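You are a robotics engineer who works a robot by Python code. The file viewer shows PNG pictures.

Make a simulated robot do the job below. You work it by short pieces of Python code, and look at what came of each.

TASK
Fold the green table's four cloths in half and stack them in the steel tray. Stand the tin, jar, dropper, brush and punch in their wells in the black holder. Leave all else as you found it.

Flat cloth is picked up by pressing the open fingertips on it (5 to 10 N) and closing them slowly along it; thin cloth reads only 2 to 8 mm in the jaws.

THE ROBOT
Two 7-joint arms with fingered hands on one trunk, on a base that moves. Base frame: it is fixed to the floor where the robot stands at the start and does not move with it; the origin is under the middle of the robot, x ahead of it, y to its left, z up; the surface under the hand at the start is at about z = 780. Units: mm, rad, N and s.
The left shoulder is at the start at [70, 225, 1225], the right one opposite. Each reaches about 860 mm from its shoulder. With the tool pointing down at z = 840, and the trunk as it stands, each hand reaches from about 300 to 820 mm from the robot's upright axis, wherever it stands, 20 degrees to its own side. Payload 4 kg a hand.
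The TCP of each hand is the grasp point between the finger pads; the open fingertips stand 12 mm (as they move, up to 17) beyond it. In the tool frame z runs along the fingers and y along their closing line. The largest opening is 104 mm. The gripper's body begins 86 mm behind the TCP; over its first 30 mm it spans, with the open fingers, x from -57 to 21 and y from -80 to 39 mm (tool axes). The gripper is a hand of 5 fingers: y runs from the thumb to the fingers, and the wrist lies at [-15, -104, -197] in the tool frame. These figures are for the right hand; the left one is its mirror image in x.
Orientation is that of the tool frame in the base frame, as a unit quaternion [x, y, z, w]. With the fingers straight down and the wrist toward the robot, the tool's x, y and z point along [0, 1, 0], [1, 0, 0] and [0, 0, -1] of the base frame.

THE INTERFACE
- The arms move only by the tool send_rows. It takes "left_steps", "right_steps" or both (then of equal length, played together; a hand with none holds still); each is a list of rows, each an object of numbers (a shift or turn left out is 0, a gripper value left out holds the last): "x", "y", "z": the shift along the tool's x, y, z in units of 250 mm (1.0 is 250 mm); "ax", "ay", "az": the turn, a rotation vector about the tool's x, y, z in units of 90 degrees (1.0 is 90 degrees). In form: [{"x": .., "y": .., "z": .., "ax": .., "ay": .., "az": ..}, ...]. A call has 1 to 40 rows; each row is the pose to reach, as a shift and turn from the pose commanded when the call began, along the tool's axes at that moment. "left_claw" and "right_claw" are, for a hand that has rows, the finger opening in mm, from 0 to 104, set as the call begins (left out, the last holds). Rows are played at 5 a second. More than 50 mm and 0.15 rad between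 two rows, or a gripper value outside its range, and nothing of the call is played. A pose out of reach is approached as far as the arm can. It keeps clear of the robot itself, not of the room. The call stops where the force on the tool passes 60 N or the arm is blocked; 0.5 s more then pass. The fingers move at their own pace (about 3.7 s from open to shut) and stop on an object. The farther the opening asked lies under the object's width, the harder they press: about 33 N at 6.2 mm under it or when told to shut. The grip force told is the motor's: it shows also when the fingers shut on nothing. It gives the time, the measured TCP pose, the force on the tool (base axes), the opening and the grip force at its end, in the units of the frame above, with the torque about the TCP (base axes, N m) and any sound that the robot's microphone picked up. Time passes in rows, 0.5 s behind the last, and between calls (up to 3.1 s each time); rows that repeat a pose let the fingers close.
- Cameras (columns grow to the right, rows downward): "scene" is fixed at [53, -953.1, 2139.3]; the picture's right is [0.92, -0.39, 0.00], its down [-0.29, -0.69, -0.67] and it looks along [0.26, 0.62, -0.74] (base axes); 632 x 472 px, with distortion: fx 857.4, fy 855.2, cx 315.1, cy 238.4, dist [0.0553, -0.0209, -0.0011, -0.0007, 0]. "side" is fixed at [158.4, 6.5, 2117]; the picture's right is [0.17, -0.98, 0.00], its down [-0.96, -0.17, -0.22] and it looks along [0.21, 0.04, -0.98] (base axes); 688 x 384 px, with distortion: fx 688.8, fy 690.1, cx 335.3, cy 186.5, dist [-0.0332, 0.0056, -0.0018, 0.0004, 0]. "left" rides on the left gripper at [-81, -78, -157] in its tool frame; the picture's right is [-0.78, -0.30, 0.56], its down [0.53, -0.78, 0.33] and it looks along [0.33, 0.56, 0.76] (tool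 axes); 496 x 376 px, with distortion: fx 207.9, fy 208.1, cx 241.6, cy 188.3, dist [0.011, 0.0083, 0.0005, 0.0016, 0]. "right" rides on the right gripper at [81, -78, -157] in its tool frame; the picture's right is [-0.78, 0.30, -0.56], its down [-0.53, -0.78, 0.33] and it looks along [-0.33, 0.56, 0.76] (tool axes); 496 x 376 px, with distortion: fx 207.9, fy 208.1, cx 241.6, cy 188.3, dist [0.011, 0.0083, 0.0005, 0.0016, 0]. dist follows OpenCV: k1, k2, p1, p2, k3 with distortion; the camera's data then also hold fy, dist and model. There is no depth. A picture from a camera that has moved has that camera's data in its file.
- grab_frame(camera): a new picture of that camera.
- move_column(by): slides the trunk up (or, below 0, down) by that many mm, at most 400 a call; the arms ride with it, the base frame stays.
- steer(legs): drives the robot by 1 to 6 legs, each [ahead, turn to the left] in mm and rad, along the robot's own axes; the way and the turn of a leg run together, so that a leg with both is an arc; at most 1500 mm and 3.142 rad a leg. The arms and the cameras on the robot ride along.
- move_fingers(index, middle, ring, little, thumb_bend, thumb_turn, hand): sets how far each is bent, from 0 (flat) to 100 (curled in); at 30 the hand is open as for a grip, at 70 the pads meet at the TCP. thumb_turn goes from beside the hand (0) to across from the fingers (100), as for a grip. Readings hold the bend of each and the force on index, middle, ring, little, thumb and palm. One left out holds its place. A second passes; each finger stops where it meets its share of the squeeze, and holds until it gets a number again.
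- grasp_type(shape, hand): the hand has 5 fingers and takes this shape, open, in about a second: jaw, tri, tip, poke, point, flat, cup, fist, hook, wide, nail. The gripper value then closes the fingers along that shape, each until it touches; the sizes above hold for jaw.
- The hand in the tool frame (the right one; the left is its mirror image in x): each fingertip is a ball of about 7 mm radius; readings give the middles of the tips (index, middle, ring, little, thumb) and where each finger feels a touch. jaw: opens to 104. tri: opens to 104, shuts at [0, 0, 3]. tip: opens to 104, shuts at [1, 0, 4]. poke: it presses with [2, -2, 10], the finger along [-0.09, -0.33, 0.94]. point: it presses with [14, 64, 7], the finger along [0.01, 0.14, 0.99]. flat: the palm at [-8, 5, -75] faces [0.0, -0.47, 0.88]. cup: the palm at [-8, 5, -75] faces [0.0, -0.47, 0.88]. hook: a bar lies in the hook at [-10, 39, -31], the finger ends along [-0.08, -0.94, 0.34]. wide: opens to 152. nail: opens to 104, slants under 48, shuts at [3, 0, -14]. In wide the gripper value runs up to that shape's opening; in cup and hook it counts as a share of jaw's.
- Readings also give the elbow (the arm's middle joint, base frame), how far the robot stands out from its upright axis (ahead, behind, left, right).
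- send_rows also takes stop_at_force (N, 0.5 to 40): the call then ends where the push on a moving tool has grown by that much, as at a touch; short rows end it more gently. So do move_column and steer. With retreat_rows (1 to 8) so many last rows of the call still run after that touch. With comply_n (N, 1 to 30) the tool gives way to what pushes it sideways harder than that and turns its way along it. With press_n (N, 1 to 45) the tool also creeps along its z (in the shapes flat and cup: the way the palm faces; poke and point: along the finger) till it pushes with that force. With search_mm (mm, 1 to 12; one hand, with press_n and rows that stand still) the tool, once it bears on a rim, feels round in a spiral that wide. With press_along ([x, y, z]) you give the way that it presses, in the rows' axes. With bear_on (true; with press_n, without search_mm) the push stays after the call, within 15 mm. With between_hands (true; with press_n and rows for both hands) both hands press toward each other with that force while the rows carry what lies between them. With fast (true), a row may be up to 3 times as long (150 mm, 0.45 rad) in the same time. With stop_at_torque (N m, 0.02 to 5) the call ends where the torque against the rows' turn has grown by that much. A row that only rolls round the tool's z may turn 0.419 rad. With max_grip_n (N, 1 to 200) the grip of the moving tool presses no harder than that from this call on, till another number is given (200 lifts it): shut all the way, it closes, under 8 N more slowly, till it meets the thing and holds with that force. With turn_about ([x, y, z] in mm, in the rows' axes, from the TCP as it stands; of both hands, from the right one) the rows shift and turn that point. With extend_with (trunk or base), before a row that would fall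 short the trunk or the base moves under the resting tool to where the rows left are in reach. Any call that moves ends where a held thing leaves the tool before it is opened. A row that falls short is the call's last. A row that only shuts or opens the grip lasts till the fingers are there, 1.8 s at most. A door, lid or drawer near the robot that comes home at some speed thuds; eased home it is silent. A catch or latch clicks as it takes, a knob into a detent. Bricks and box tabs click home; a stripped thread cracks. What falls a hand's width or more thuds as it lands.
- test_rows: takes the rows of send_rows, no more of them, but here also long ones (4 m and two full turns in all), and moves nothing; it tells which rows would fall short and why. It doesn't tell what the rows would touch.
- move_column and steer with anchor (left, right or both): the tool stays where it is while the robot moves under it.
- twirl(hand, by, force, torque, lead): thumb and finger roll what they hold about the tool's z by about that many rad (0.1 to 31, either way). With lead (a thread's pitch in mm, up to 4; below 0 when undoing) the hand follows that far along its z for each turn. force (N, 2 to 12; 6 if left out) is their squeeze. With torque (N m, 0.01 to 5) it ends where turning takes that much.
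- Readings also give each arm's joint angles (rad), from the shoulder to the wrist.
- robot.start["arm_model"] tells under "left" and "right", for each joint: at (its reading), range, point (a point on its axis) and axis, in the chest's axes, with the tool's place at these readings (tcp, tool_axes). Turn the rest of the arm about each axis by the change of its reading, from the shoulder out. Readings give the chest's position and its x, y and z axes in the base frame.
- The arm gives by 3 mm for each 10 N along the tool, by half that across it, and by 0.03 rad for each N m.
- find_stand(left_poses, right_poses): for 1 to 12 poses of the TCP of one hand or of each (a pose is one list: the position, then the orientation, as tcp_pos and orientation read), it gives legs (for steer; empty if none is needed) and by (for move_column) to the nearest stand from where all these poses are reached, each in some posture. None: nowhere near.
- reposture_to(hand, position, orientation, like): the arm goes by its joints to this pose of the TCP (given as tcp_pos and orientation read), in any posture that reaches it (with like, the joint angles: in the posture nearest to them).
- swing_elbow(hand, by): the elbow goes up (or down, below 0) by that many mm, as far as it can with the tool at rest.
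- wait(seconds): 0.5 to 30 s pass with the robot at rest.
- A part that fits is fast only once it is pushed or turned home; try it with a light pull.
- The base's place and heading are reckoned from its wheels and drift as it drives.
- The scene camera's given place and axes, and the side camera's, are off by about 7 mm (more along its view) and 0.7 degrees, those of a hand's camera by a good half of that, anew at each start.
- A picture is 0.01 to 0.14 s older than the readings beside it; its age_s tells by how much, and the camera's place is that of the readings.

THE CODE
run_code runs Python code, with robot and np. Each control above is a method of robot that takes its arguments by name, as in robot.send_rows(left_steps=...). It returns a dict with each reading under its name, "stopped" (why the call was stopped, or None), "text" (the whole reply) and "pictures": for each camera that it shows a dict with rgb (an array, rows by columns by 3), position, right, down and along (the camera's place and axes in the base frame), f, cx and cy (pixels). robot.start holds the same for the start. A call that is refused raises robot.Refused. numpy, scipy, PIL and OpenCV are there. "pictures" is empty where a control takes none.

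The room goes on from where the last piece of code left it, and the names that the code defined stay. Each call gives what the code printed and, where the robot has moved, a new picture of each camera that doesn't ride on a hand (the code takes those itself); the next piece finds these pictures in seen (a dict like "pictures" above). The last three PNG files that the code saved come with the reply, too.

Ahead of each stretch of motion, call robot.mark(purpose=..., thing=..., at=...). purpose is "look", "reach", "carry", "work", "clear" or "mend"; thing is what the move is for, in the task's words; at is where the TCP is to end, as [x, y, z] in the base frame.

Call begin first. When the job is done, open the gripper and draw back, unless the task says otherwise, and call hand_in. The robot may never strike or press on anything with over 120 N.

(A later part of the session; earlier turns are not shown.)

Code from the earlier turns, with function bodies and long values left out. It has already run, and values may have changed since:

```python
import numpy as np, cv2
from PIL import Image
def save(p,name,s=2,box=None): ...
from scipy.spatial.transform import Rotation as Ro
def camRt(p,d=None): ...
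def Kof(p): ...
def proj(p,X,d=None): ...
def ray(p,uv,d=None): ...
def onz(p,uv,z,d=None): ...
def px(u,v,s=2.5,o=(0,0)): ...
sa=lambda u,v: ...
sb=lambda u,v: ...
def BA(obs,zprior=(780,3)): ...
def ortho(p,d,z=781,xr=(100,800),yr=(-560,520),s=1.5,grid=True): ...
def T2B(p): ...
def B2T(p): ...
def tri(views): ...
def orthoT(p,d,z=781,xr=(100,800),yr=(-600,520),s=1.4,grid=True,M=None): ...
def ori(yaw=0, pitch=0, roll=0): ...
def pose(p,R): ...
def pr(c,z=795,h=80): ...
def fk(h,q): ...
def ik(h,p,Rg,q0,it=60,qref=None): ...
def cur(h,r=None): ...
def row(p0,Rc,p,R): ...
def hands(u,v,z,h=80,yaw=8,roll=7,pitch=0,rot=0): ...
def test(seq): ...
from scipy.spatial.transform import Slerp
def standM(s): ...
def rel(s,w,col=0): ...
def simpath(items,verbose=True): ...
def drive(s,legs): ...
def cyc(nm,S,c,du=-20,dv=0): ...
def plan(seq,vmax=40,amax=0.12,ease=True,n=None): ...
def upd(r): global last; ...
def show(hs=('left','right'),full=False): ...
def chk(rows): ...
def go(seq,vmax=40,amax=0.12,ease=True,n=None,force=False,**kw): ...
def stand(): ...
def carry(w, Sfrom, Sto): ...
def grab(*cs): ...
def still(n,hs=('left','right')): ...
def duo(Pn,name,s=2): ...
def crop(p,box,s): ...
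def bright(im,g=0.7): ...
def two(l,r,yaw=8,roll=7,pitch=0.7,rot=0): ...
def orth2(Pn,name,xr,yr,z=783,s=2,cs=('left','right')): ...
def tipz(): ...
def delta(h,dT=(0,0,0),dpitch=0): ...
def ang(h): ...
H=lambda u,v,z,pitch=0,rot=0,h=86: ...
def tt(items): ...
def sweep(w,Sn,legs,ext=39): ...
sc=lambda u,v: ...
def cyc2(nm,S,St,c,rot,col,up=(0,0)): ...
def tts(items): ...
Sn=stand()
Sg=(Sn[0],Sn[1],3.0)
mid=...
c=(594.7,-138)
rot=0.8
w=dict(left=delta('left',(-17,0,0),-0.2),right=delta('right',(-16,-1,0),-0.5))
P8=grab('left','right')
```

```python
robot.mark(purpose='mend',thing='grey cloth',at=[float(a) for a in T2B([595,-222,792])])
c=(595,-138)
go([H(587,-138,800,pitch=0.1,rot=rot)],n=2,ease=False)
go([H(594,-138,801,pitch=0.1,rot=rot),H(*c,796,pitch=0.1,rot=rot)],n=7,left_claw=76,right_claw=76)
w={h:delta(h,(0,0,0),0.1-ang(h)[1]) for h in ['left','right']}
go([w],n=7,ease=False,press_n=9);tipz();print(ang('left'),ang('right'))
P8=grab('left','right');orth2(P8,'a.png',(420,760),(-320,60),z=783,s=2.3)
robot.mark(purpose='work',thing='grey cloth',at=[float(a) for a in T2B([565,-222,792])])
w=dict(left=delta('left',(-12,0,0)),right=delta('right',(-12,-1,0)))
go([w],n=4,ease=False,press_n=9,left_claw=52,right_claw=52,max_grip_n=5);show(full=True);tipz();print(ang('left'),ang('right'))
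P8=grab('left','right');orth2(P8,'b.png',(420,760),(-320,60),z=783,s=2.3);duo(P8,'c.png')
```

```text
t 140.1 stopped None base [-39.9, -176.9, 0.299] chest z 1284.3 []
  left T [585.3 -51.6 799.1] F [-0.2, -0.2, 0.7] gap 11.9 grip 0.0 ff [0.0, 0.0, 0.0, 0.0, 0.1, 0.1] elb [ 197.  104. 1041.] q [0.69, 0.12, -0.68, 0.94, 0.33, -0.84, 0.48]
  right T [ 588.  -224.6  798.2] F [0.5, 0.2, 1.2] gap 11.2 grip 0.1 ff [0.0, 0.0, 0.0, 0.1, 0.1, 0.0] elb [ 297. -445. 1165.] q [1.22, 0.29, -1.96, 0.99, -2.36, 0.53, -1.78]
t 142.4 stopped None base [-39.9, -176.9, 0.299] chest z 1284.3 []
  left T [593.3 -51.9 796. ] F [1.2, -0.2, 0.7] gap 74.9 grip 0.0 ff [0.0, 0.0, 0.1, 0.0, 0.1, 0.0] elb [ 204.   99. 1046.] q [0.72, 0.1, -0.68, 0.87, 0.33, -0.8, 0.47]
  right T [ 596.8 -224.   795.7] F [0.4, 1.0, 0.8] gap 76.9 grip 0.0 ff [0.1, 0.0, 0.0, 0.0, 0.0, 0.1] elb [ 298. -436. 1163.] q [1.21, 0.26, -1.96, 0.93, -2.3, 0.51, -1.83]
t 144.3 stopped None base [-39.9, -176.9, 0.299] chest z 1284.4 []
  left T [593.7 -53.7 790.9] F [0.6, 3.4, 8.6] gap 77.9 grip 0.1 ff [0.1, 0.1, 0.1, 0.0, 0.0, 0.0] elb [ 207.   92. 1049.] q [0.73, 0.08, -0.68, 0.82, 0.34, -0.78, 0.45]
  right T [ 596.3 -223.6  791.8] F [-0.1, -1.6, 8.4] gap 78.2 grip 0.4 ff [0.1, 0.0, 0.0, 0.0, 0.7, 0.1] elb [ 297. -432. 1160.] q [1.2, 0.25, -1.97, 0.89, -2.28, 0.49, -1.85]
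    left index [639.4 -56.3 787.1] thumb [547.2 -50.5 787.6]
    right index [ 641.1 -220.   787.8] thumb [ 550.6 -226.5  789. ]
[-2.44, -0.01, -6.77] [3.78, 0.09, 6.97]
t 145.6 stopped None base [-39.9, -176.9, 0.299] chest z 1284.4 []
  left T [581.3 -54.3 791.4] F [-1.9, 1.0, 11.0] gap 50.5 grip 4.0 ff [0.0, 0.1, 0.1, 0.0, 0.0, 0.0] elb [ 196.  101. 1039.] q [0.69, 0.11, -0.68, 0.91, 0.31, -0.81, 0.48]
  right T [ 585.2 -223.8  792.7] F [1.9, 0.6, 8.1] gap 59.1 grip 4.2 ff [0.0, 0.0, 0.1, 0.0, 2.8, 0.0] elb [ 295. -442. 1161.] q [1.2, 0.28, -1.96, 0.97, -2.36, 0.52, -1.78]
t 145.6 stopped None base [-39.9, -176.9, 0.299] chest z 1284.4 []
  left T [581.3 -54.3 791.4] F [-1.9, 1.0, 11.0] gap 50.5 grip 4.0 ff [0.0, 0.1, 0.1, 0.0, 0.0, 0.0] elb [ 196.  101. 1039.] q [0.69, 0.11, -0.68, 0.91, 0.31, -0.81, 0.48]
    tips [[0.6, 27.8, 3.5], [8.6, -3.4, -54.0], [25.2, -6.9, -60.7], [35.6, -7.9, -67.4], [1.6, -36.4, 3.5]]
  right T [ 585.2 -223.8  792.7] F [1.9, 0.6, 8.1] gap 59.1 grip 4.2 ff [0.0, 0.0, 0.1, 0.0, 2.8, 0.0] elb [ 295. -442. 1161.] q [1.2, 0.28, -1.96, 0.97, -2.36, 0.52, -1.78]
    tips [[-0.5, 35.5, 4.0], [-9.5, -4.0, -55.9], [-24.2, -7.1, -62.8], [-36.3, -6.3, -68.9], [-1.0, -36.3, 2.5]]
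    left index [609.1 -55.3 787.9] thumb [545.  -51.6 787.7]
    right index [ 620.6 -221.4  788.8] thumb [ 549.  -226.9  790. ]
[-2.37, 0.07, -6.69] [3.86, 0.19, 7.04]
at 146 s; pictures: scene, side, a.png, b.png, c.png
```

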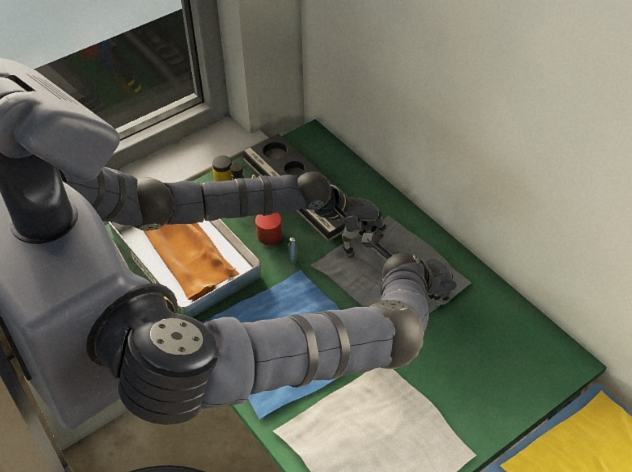

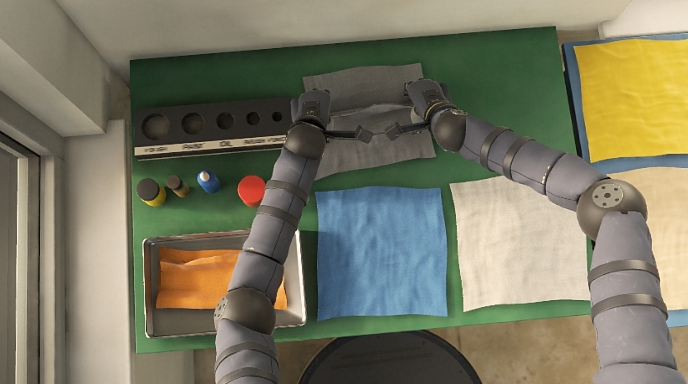

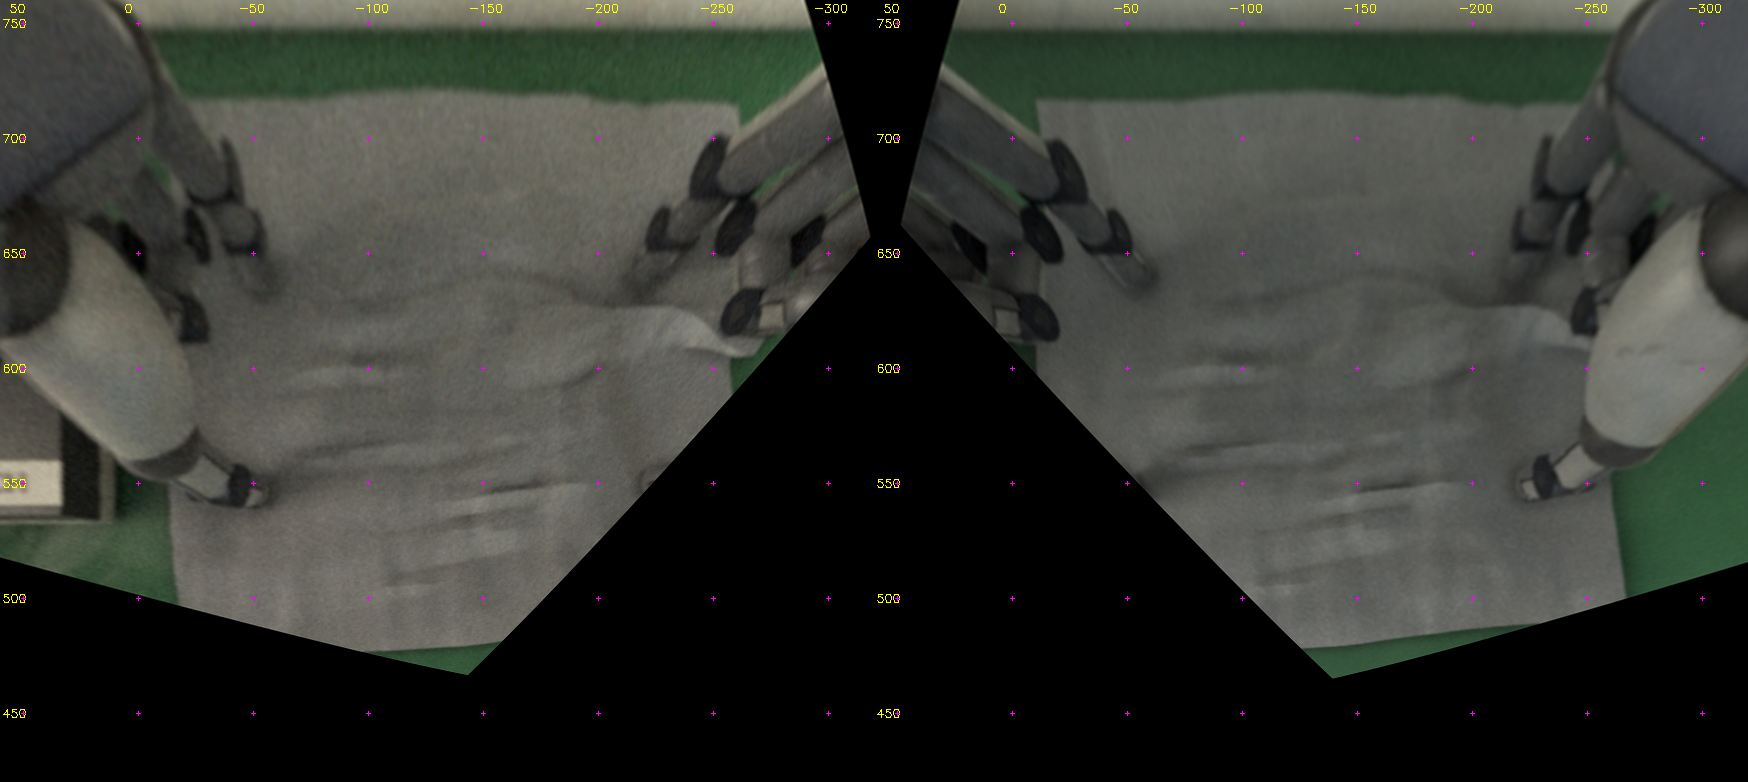

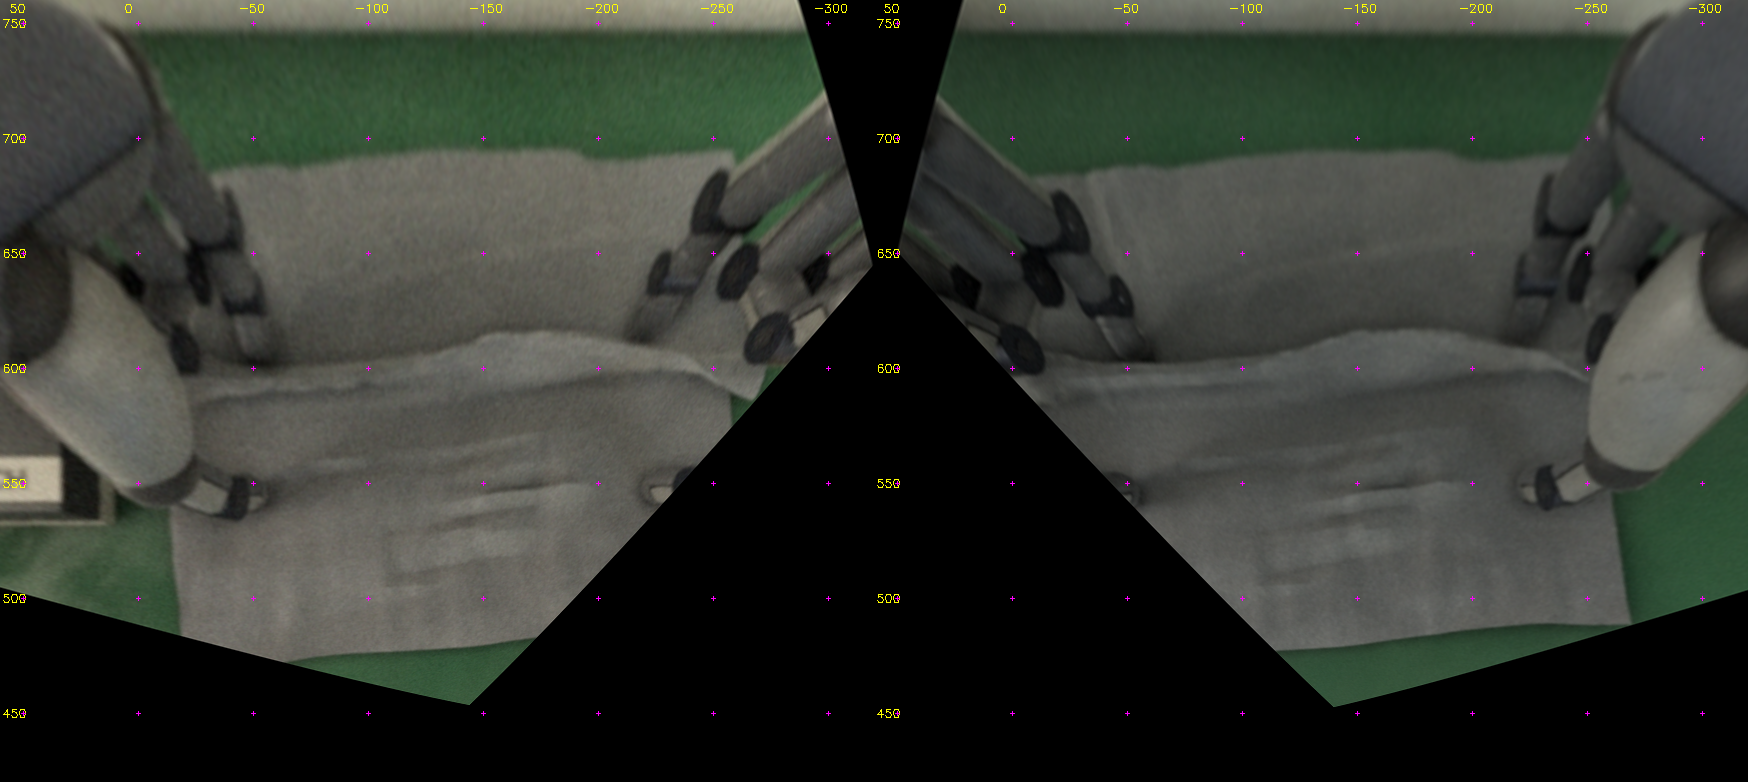

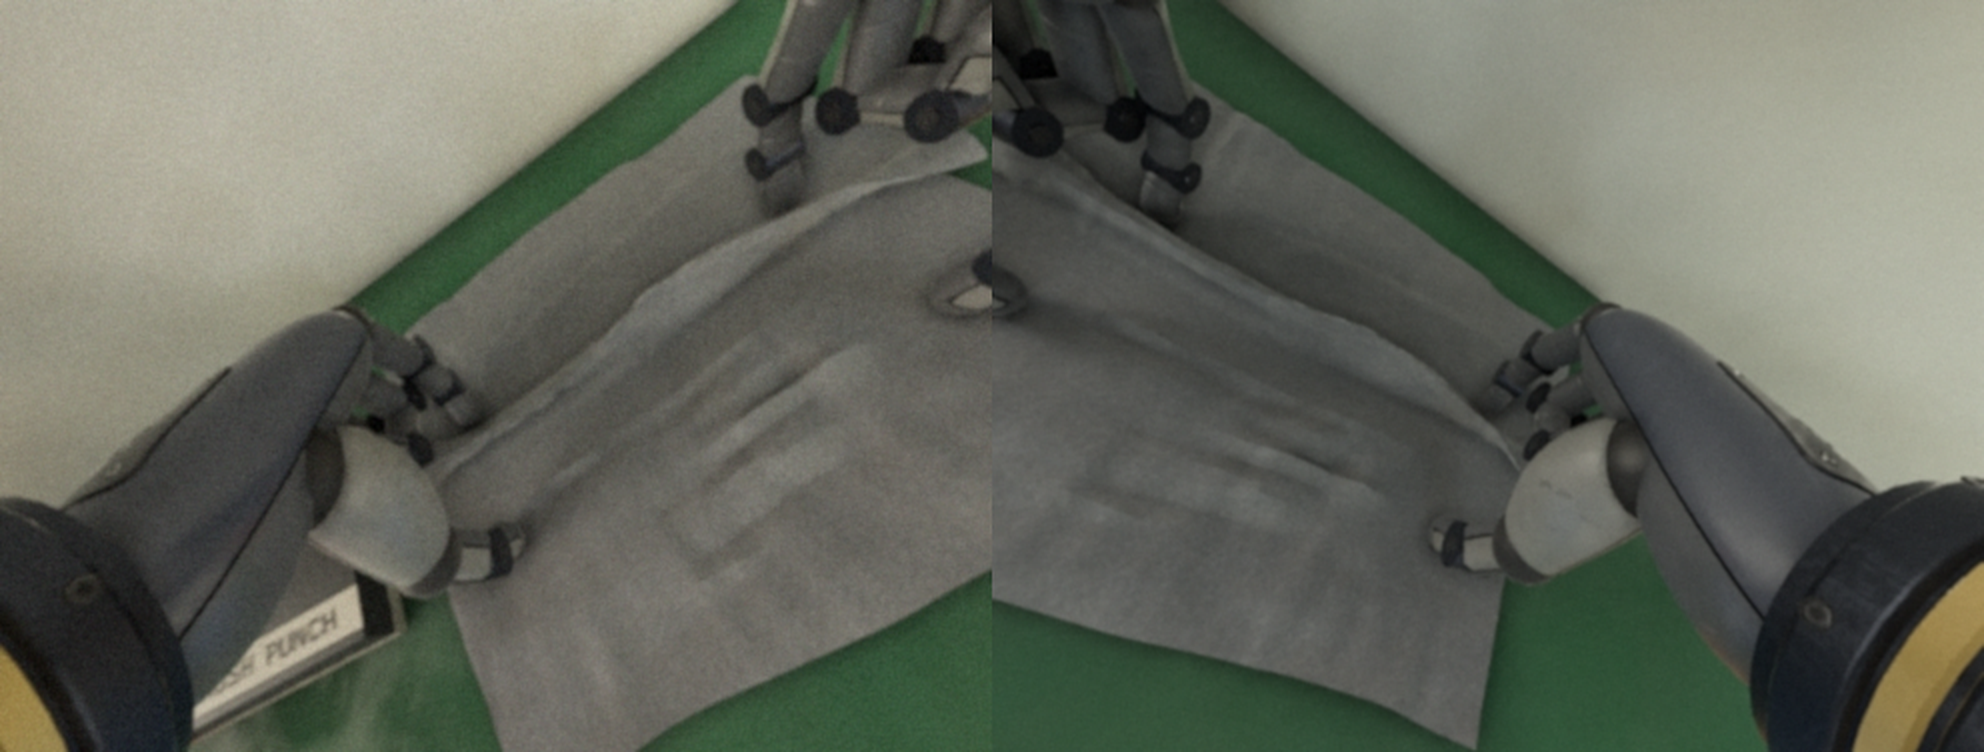

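```python
go([dict(right=delta('right',(6.5,0,0),-3.0))],n=3,ease=False,press_n=4,right_claw=44,max_grip_n=5);tipz();print(ang('right'))
w=dict(left=delta('left',(0,0,0),1.2-ang('left')[1]),right=delta('right',(0,0,0),1.2-ang('right')[1]))
go([w],n=4,ease=False,press_n=7);tipz();print(ang('left'),ang('right'))
w=dict(left=delta('left',(14,0,0)),right=delta('right',(11,0,0)))
go([w],n=5,ease=False,press_n=7,left_claw=26,right_claw=26,max_grip_n=5);show(full=True);tipz();print(ang('left'),ang('right'))
P8=grab('left','right');orth2(P8,'b.png',(420,760),(-320,60),z=783,s=2.3);duo(P8,'c.png')
```

```text
t 147.3 stopped stopped in row 3 (right hand): the held thing left the tool; the commanded pose is now the measured one base [-39.9, -176.9, 0.299] chest z 1284.1 []
  right T [ 590.6 -223.6  793.2] F [-1.4, -1.4, 2.5] gap 40.6 grip 0.1 ff [0.0, 0.1, 0.0, 0.0, 0.0, 0.1] elb [ 298. -435. 1164.] q [1.21, 0.26, -1.97, 0.92, -2.23, 0.51, -1.88]
    left index [608.6 -56.5 787.6] thumb [548.2 -53.5 788. ]
    right index [ 617.  -221.6  789.2] thumb [ 560.2 -224.3  791.5]
[3.72, -1.56, 7.49]
t 148.8 stopped None base [-39.9, -176.9, 0.299] chest z 1284.4 []
  left T [583.1 -54.3 792.6] F [1.0, 1.8, 7.0] gap 51.8 grip 0.0 ff [0.1, 0.1, 0.0, 0.1, 0.1, 0.1] elb [ 193.  102. 1037.] q [0.68, 0.11, -0.68, 0.93, 0.29, -0.8, 0.49]
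  right T [ 591.  -222.8  793. ] F [-0.7, -2.5, 7.5] gap 45.9 grip 0.1 ff [0.1, 0.1, 0.1, 0.1, 0.9, 0.0] elb [ 296. -439. 1160.] q [1.2, 0.27, -1.96, 0.95, -2.36, 0.51, -1.78]
    left index [615.9 -56.1 789. ] thumb [549.1 -53.3 788.4]
    right index [ 620.9 -221.   789.7] thumb [ 559.9 -224.3  789.5]
[-2.52, 1.39, -6.68] [3.82, 0.81, 7.35]
t 150.8 stopped stopped in row 5 (right hand): the held thing left the tool; the commanded pose is now the measured one base [-39.8, -176.8, 0.299] chest z 1284.2 []
  left T [596.8 -54.5 792.2] F [-2.1, -0.2, 3.1] gap 33.3 grip 5.0 ff [0.1, 0.1, 0.1, 0.1, 0.0, 0.0] elb [ 204.   94. 1046.] q [0.72, 0.09, -0.68, 0.85, 0.31, -0.77, 0.47]
  right T [ 601.3 -222.4  791.8] F [-0.6, -0.7, 0.9] gap 28.7 grip 5.3 ff [0.0, 0.0, 0.1, 0.0, 0.0, 0.1] elb [ 298. -430. 1160.] q [1.2, 0.24, -1.97, 0.89, -2.29, 0.48, -1.84]
t 150.8 stopped stopped in row 5 (right hand): the held thing left the tool; the commanded pose is now the measured one base [-39.8, -176.8, 0.299] chest z 1284.2 []
  left T [596.8 -54.5 792.2] F [-2.1, -0.2, 3.1] gap 33.3 grip 5.0 ff [0.1, 0.1, 0.1, 0.1, 0.0, 0.0] elb [ 204.   94. 1046.] q [0.72, 0.09, -0.68, 0.85, 0.31, -0.77, 0.47]
    tips [[-1.3, 17.1, 3.7], [9.1, -4.2, -48.1], [25.7, -6.7, -56.0], [36.0, -8.2, -61.9], [-0.2, -26.7, 2.4]]
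  right T [ 601.3 -222.4  791.8] F [-0.6, -0.7, 0.9] gap 28.7 grip 5.3 ff [0.0, 0.0, 0.1, 0.0, 0.0, 0.1] elb [ 298. -430. 1160.] q [1.2, 0.24, -1.97, 0.89, -2.29, 0.48, -1.84]
    tips [[0.2, 14.4, 2.0], [-8.4, -2.8, -57.6], [-25.0, -6.2, -64.8], [-37.1, -5.9, -69.2], [0.1, -18.7, 1.4]]
    left index [613.9 -57.  789. ] thumb [570.2 -53.9 789.3]
    right index [ 615.6 -220.9  790. ] thumb [ 582.6 -223.3  790.2]
[-2.46, 1.15, -6.57] [3.84, 0.56, 7.31]
at 151 s; pictures: scene, side, b.png, c.png
```

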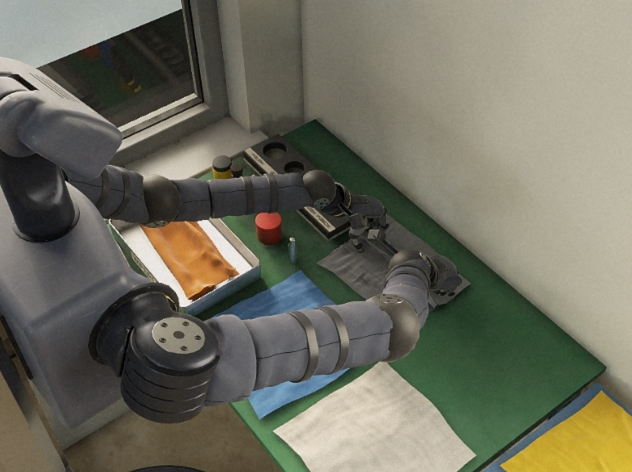

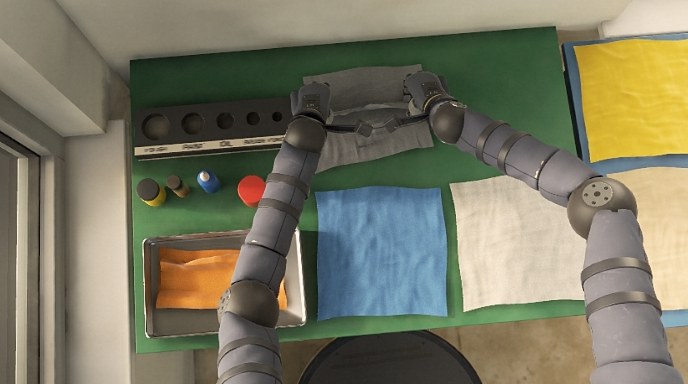

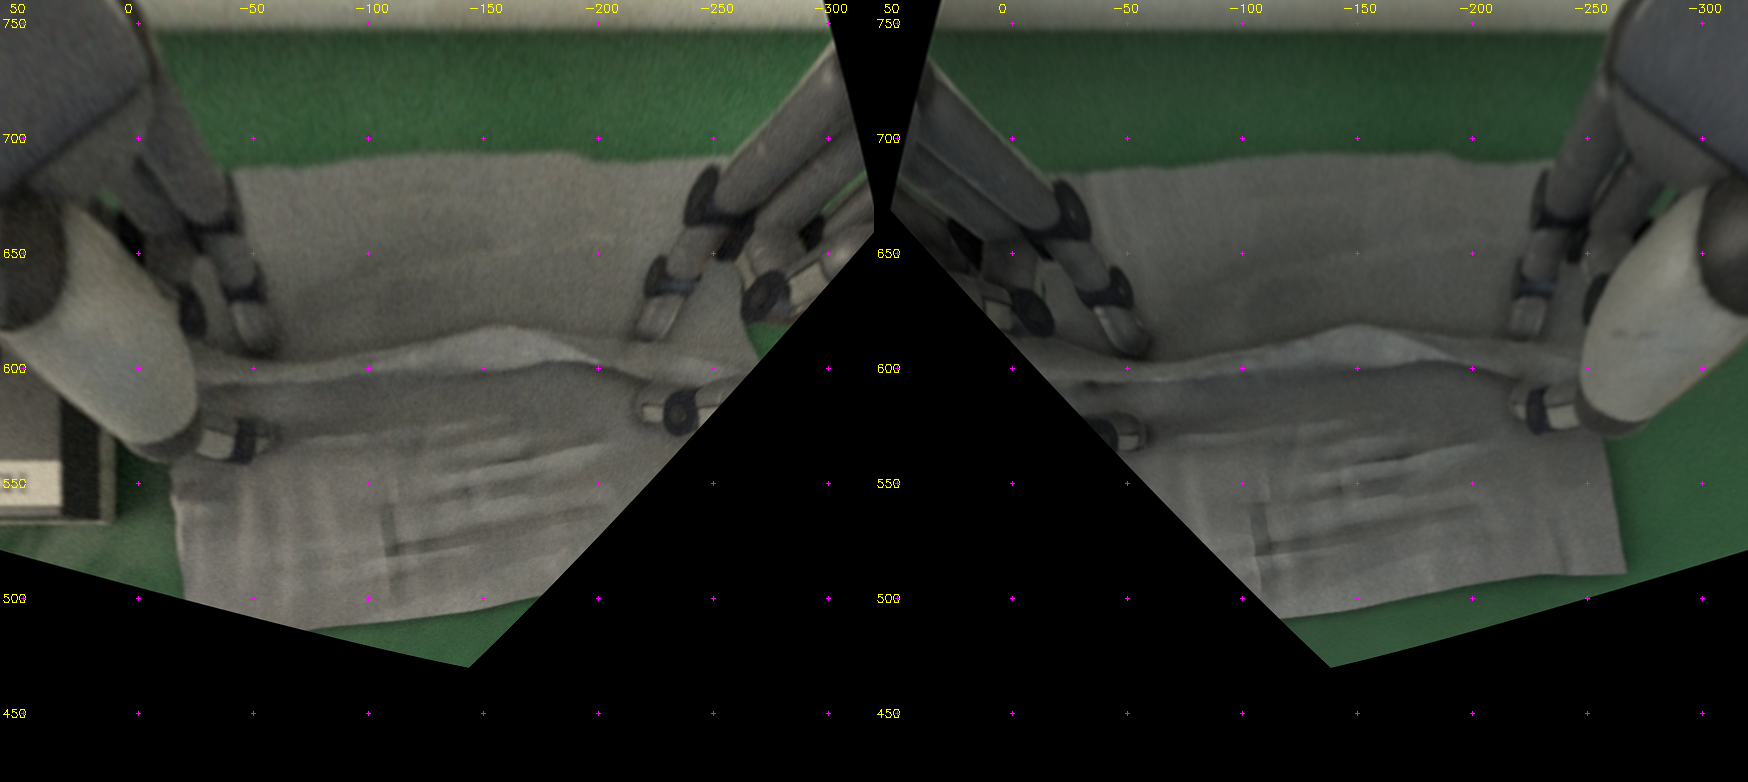

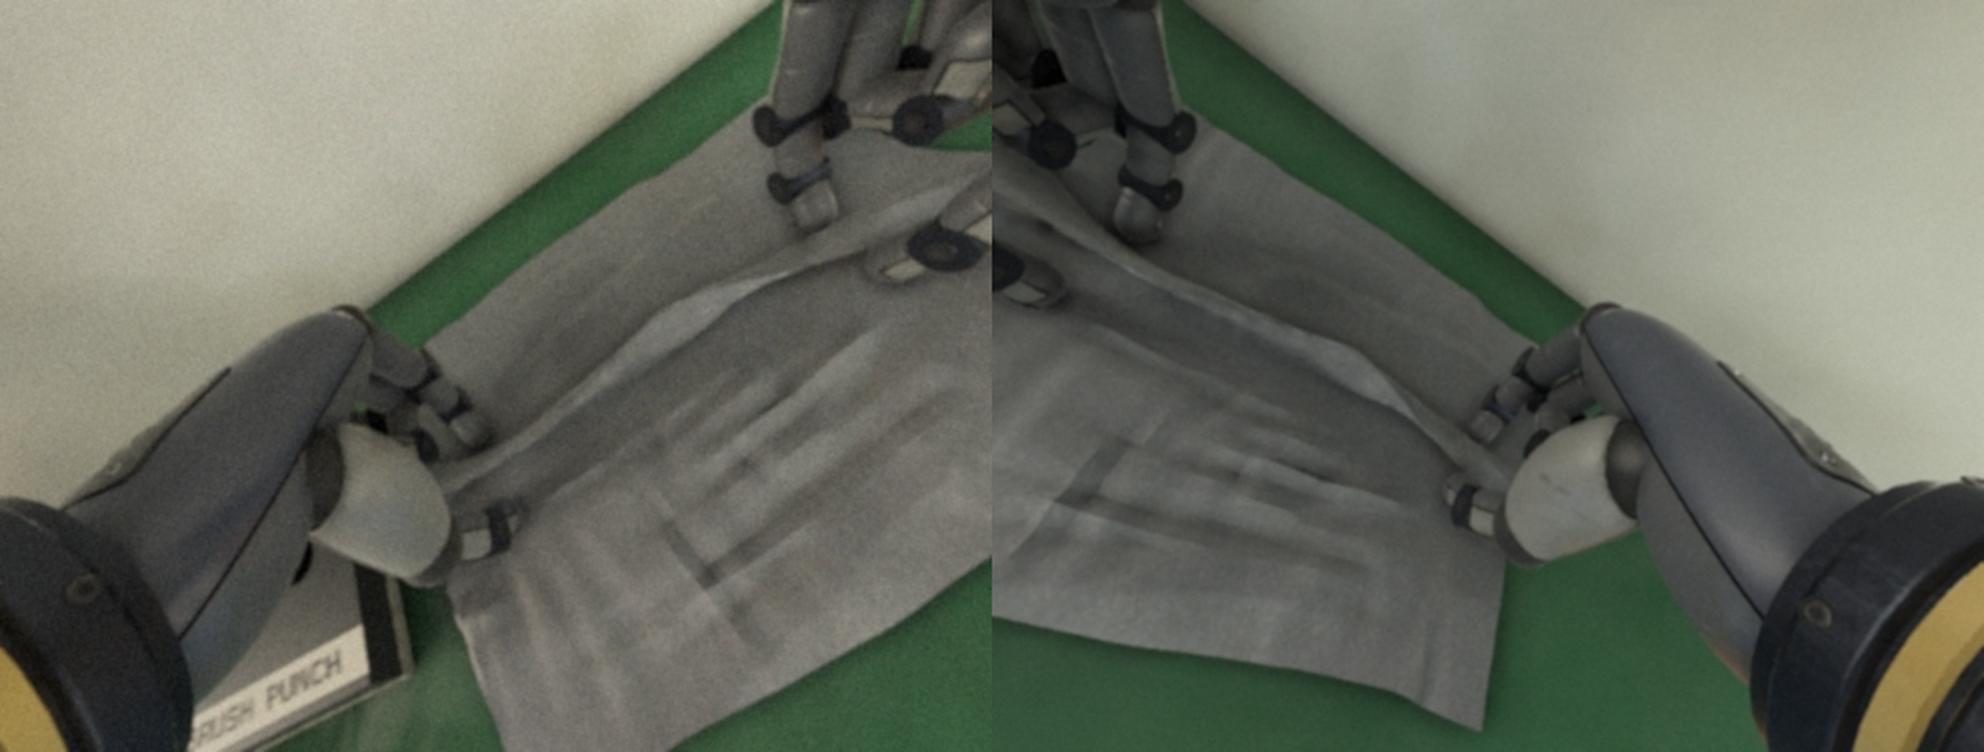

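```python
show()
Pn=grab('left','right','scene','side')
duo(Pn,'d.png')
```

```text
t 150.8 stopped stopped in row 5 (right hand): the held thing left the tool; the commanded pose is now the measured one base [-39.8, -176.8, 0.299] chest z 1284.2 []
  left T [596.8 -54.5 792.2] F [-2.1, -0.2, 3.1] gap 33.3 grip 5.0 ff [0.1, 0.1, 0.1, 0.1, 0.0, 0.0] elb [ 204.   94. 1046.] q [0.72, 0.09, -0.68, 0.85, 0.31, -0.77, 0.47]
  right T [ 601.3 -222.4  791.8] F [-0.6, -0.7, 0.9] gap 28.7 grip 5.3 ff [0.0, 0.0, 0.1, 0.0, 0.0, 0.1] elb [ 298. -430. 1160.] q [1.2, 0.24, -1.97, 0.89, -2.29, 0.48, -1.84]
at 151 s; pictures: d.png
```

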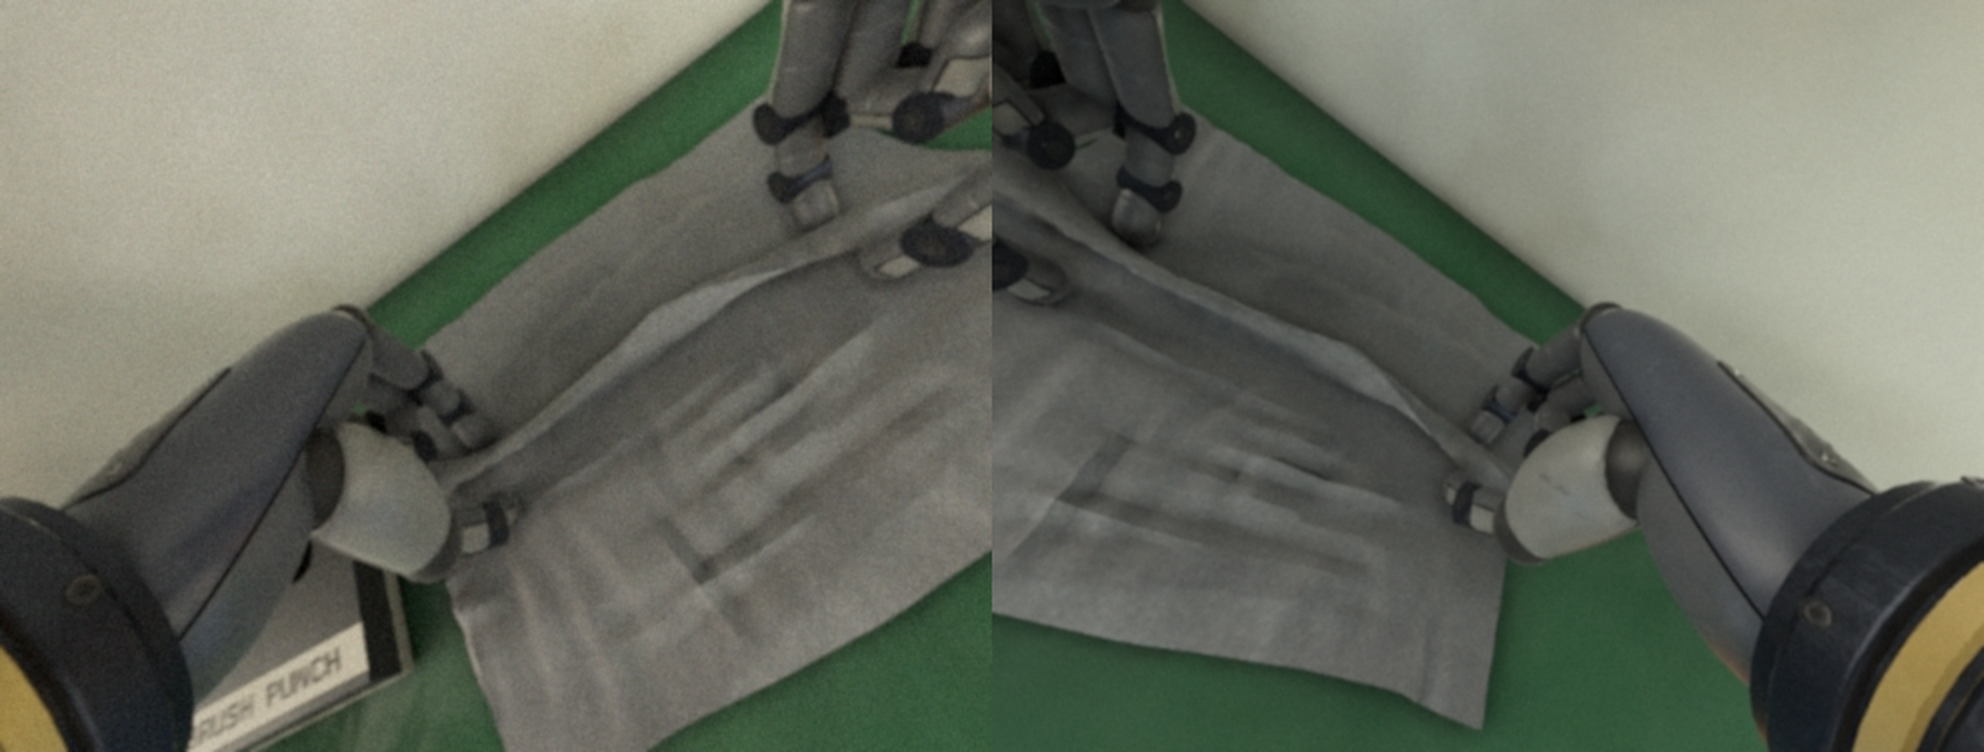

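```python
tipz();print(ang('left'),ang('right'))
Image.fromarray(Pn['scene']['rgb']).resize((1264,944),Image.LANCZOS).save('a.png')
Image.fromarray(Pn['side']['rgb']).resize((1376,768),Image.LANCZOS).save('b.png')
```

```text
left index [613.9 -57.  789. ] thumb [570.2 -53.9 789.3]
    right index [ 615.6 -220.9  790. ] thumb [ 582.6 -223.3  790.2]
[-2.46, 1.15, -6.57] [3.84, 0.56, 7.31]
at 151 s; pictures: a.png, b.png
```

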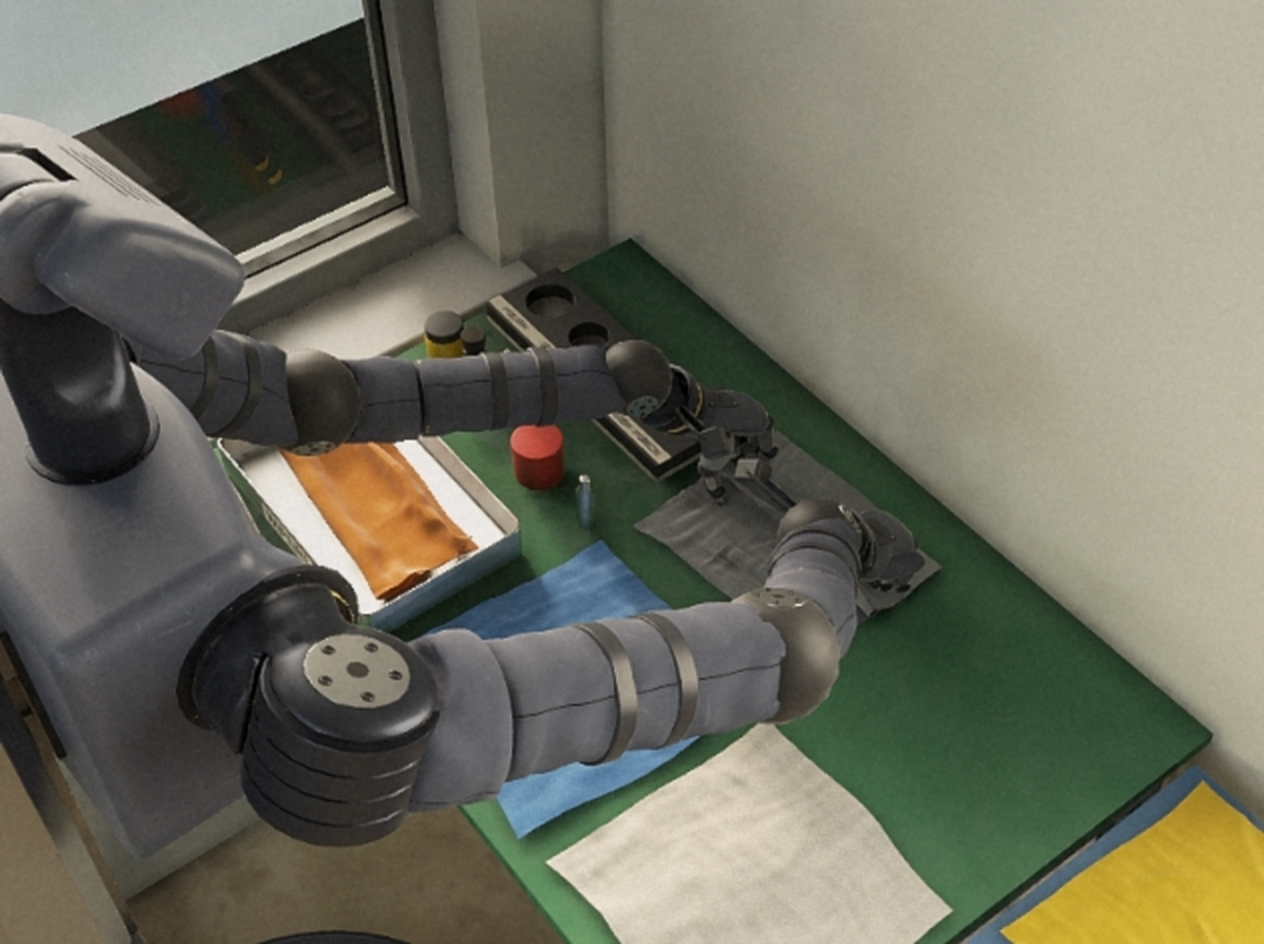

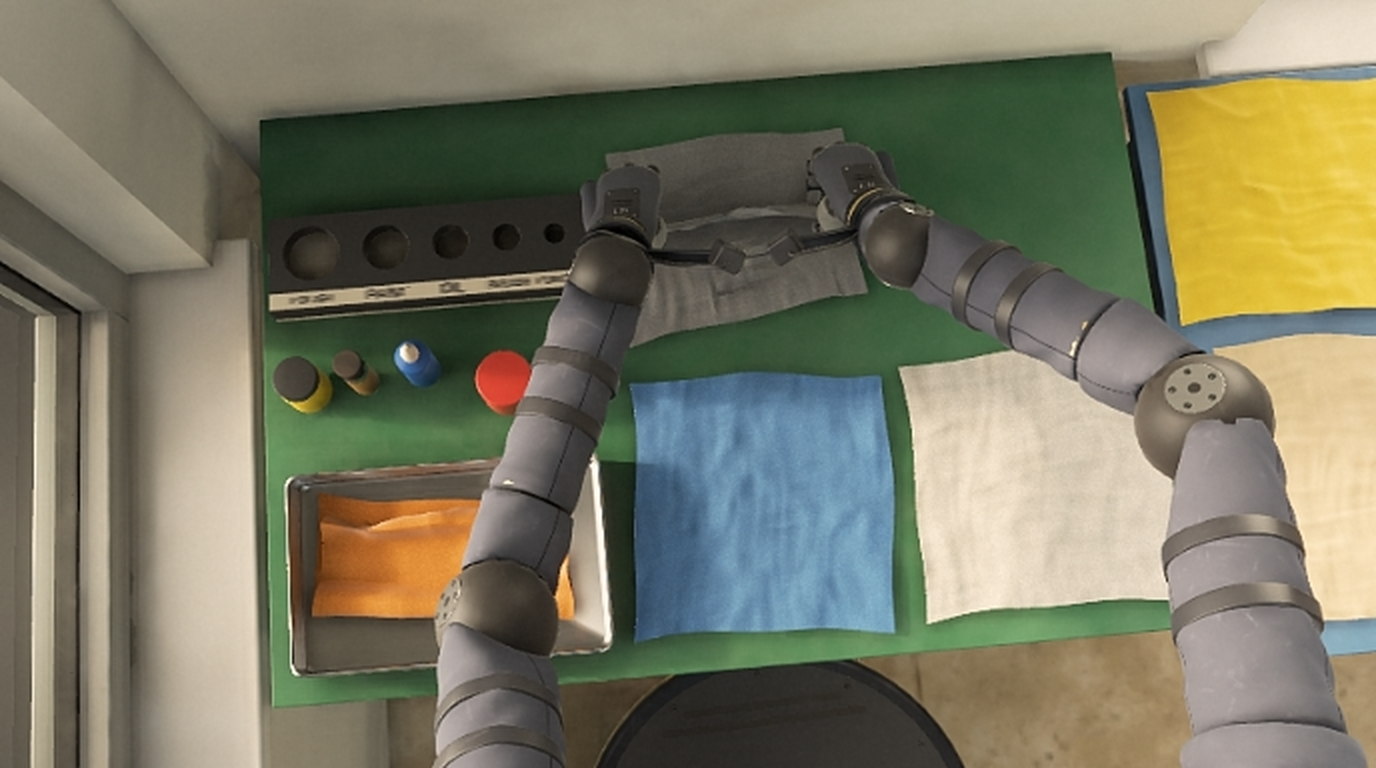

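```python
robot.mark(purpose='work',thing='grey cloth',at=[float(x) for x in T2B([590,-138,792])])
go([dict(left=delta('left',(0,0,0),-0.9),right=delta('right',(0,0,0),-0.4))],n=4,ease=False,press_n=6)
tipz()
go([dict(left=delta('left',(-9,0,0)),right=delta('right',(-3.5,0,0)))],n=5,ease=False,press_n=6,left_claw=12,right_claw=12,max_grip_n=6)
tipz();print(ang('left'),ang('right'))
Pn=grab('left','right');duo(Pn,'d.png')
```

```text
t 152.3 stopped None base [-39.9, -176.9, 0.299] chest z 1284.4 []
  left T [595.3 -55.3 792.5] F [-2.3, -0.5, 7.5] gap 24.8 grip 0.0 ff [0.0, 0.1, 0.0, 0.0, 0.1, 0.1] elb [ 207.   91. 1049.] q [0.73, 0.08, -0.68, 0.83, 0.33, -0.78, 0.45]
  right T [ 600.8 -221.8  792.2] F [0.2, -1.0, 6.5] gap 19.8 grip 0.8 ff [0.0, 0.0, 0.0, 0.1, 0.1, 0.0] elb [ 297. -428. 1159.] q [1.2, 0.23, -1.97, 0.87, -2.26, 0.48, -1.86]
    left index [615.7 -56.7 788.3] thumb [573.7 -54.3 788.4]
    right index [ 616.5 -220.6  788.9] thumb [ 585.8 -223.1  789.9]
t 153.8 stopped None base [-39.8, -176.9, 0.299] chest z 1284.4 []
  left T [587.8 -54.5 790.8] F [2.2, 1.6, 4.1] gap 11.2 grip 2.5 ff [0.0, 0.0, 0.0, 0.0, 0.1, 0.0] elb [ 199.   98. 1042.] q [0.7, 0.1, -0.68, 0.89, 0.31, -0.8, 0.48]
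  right T [ 600.  -221.5  791.7] F [2.3, 0.8, 5.8] gap 12.5 grip 5.5 ff [0.1, 0.1, 0.1, 0.0, 0.1, 0.0] elb [ 298. -430. 1159.] q [1.2, 0.24, -1.97, 0.89, -2.3, 0.48, -1.83]
    left index [596.7 -56.3 787.6] thumb [579.5 -55.4 789.9]
    right index [ 608.1 -219.7  790.1] thumb [ 592.1 -220.9  790.8]
[-2.41, 0.49, -6.66] [3.84, 0.58, 7.47]
at 154 s; pictures: scene, side, d.png
```

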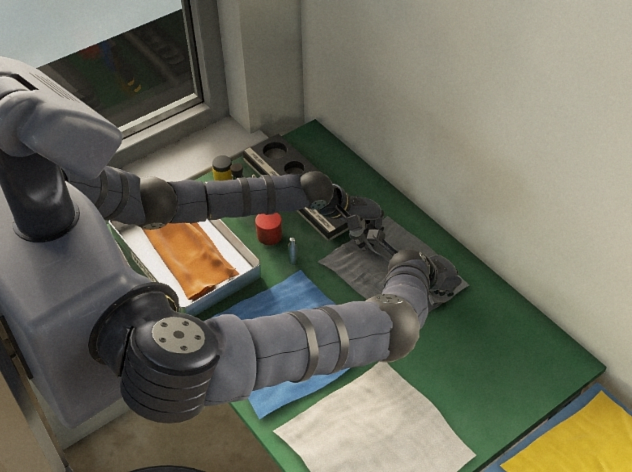

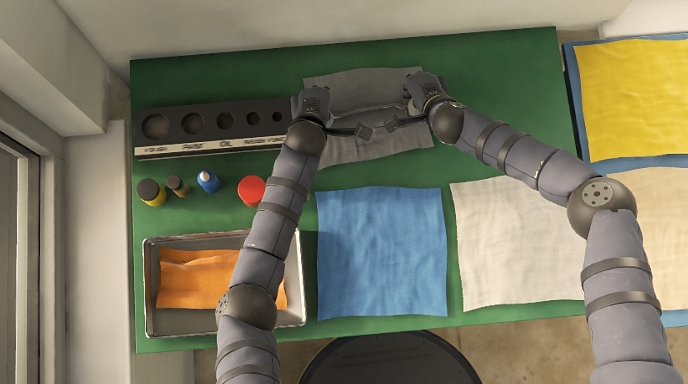

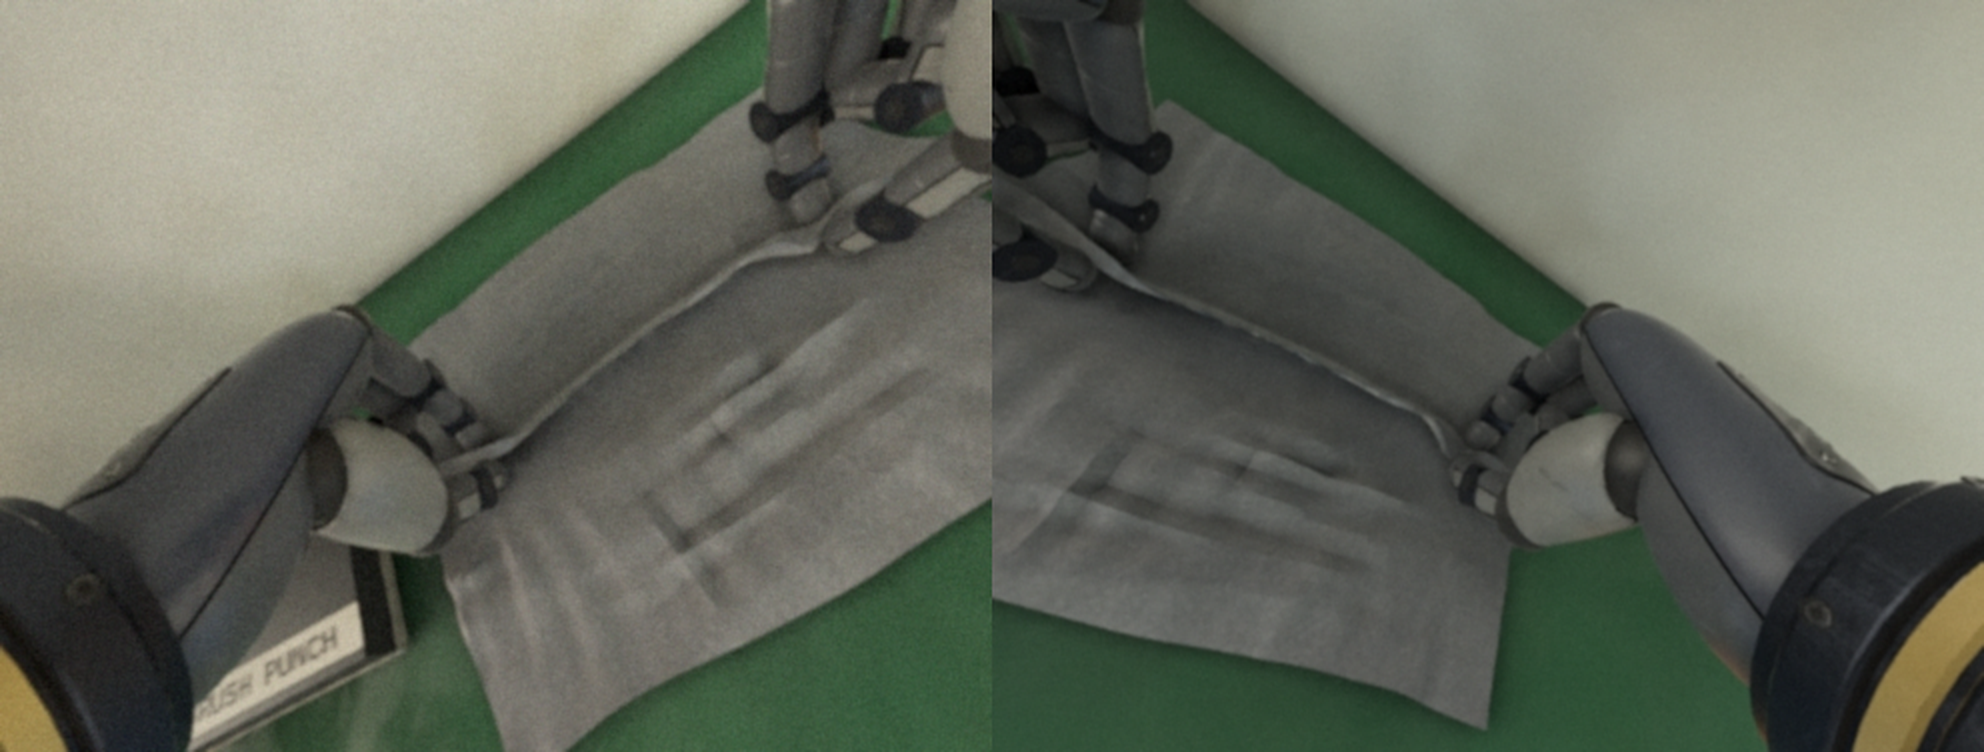

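```python
r=upd(robot.send_rows(**still(3),left_claw=0,right_claw=0,max_grip_n=10,press_n=2));show();tipz()
robot.mark(purpose='carry',thing='grey cloth',at=[float(x) for x in T2B([585,-138,860])])
go([dict(left=delta('left',(0,0,25)),right=delta('right',(-3,0,25))),dict(left=delta('left',(-2,0,70)),right=delta('right',(-12,0,70)))],vmax=25)
Pn=grab('left','right');duo(Pn,'d.png')
```

```text
t 154.9 stopped None base [-39.9, -176.9, 0.299] chest z 1284.3 []
  left T [587.4 -54.4 791.4] F [1.6, -0.1, 1.5] gap 8.6 grip 9.6 ff [0.0, 0.0, 0.0, 0.0, 0.0, 0.0] elb [ 198.   98. 1042.] q [0.7, 0.1, -0.68, 0.89, 0.31, -0.8, 0.47]
  right T [ 598.9 -221.5  792.4] F [2.3, 1.0, 3.1] gap 8.2 grip 10.8 ff [0.1, 0.1, 0.0, 0.0, 0.0, 0.0] elb [ 297. -431. 1160.] q [1.2, 0.25, -1.97, 0.9, -2.29, 0.49, -1.83]
    left index [595.8 -57.4 788.6] thumb [580.5 -55.  789.5]
    right index [ 607.4 -219.5  789. ] thumb [ 591.1 -221.1  790.1]
t 156.4 stopped None base [-39.9, -176.9, 0.299] chest z 1284.3 []
  left T [585.  -54.1 861.3] F [1.1, -0.3, 0.0] gap 6.3 grip 9.9 ff [0.0, 0.0, 0.0, 0.0, 0.0, 0.0] elb [ 198.  118. 1045.] q [0.7, 0.16, -0.65, 1.14, 0.32, -1.03, 0.5]
  right T [ 585.9 -222.8  860. ] F [0.7, -0.3, -0.9] gap 6.6 grip 10.5 ff [0.1, 0.1, 0.1, 0.0, 0.0, 0.0] elb [ 303. -472. 1205.] q [1.34, 0.38, -1.95, 1.2, -2.32, 0.65, -1.77]
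at 157 s; pictures: scene, side, d.png
```

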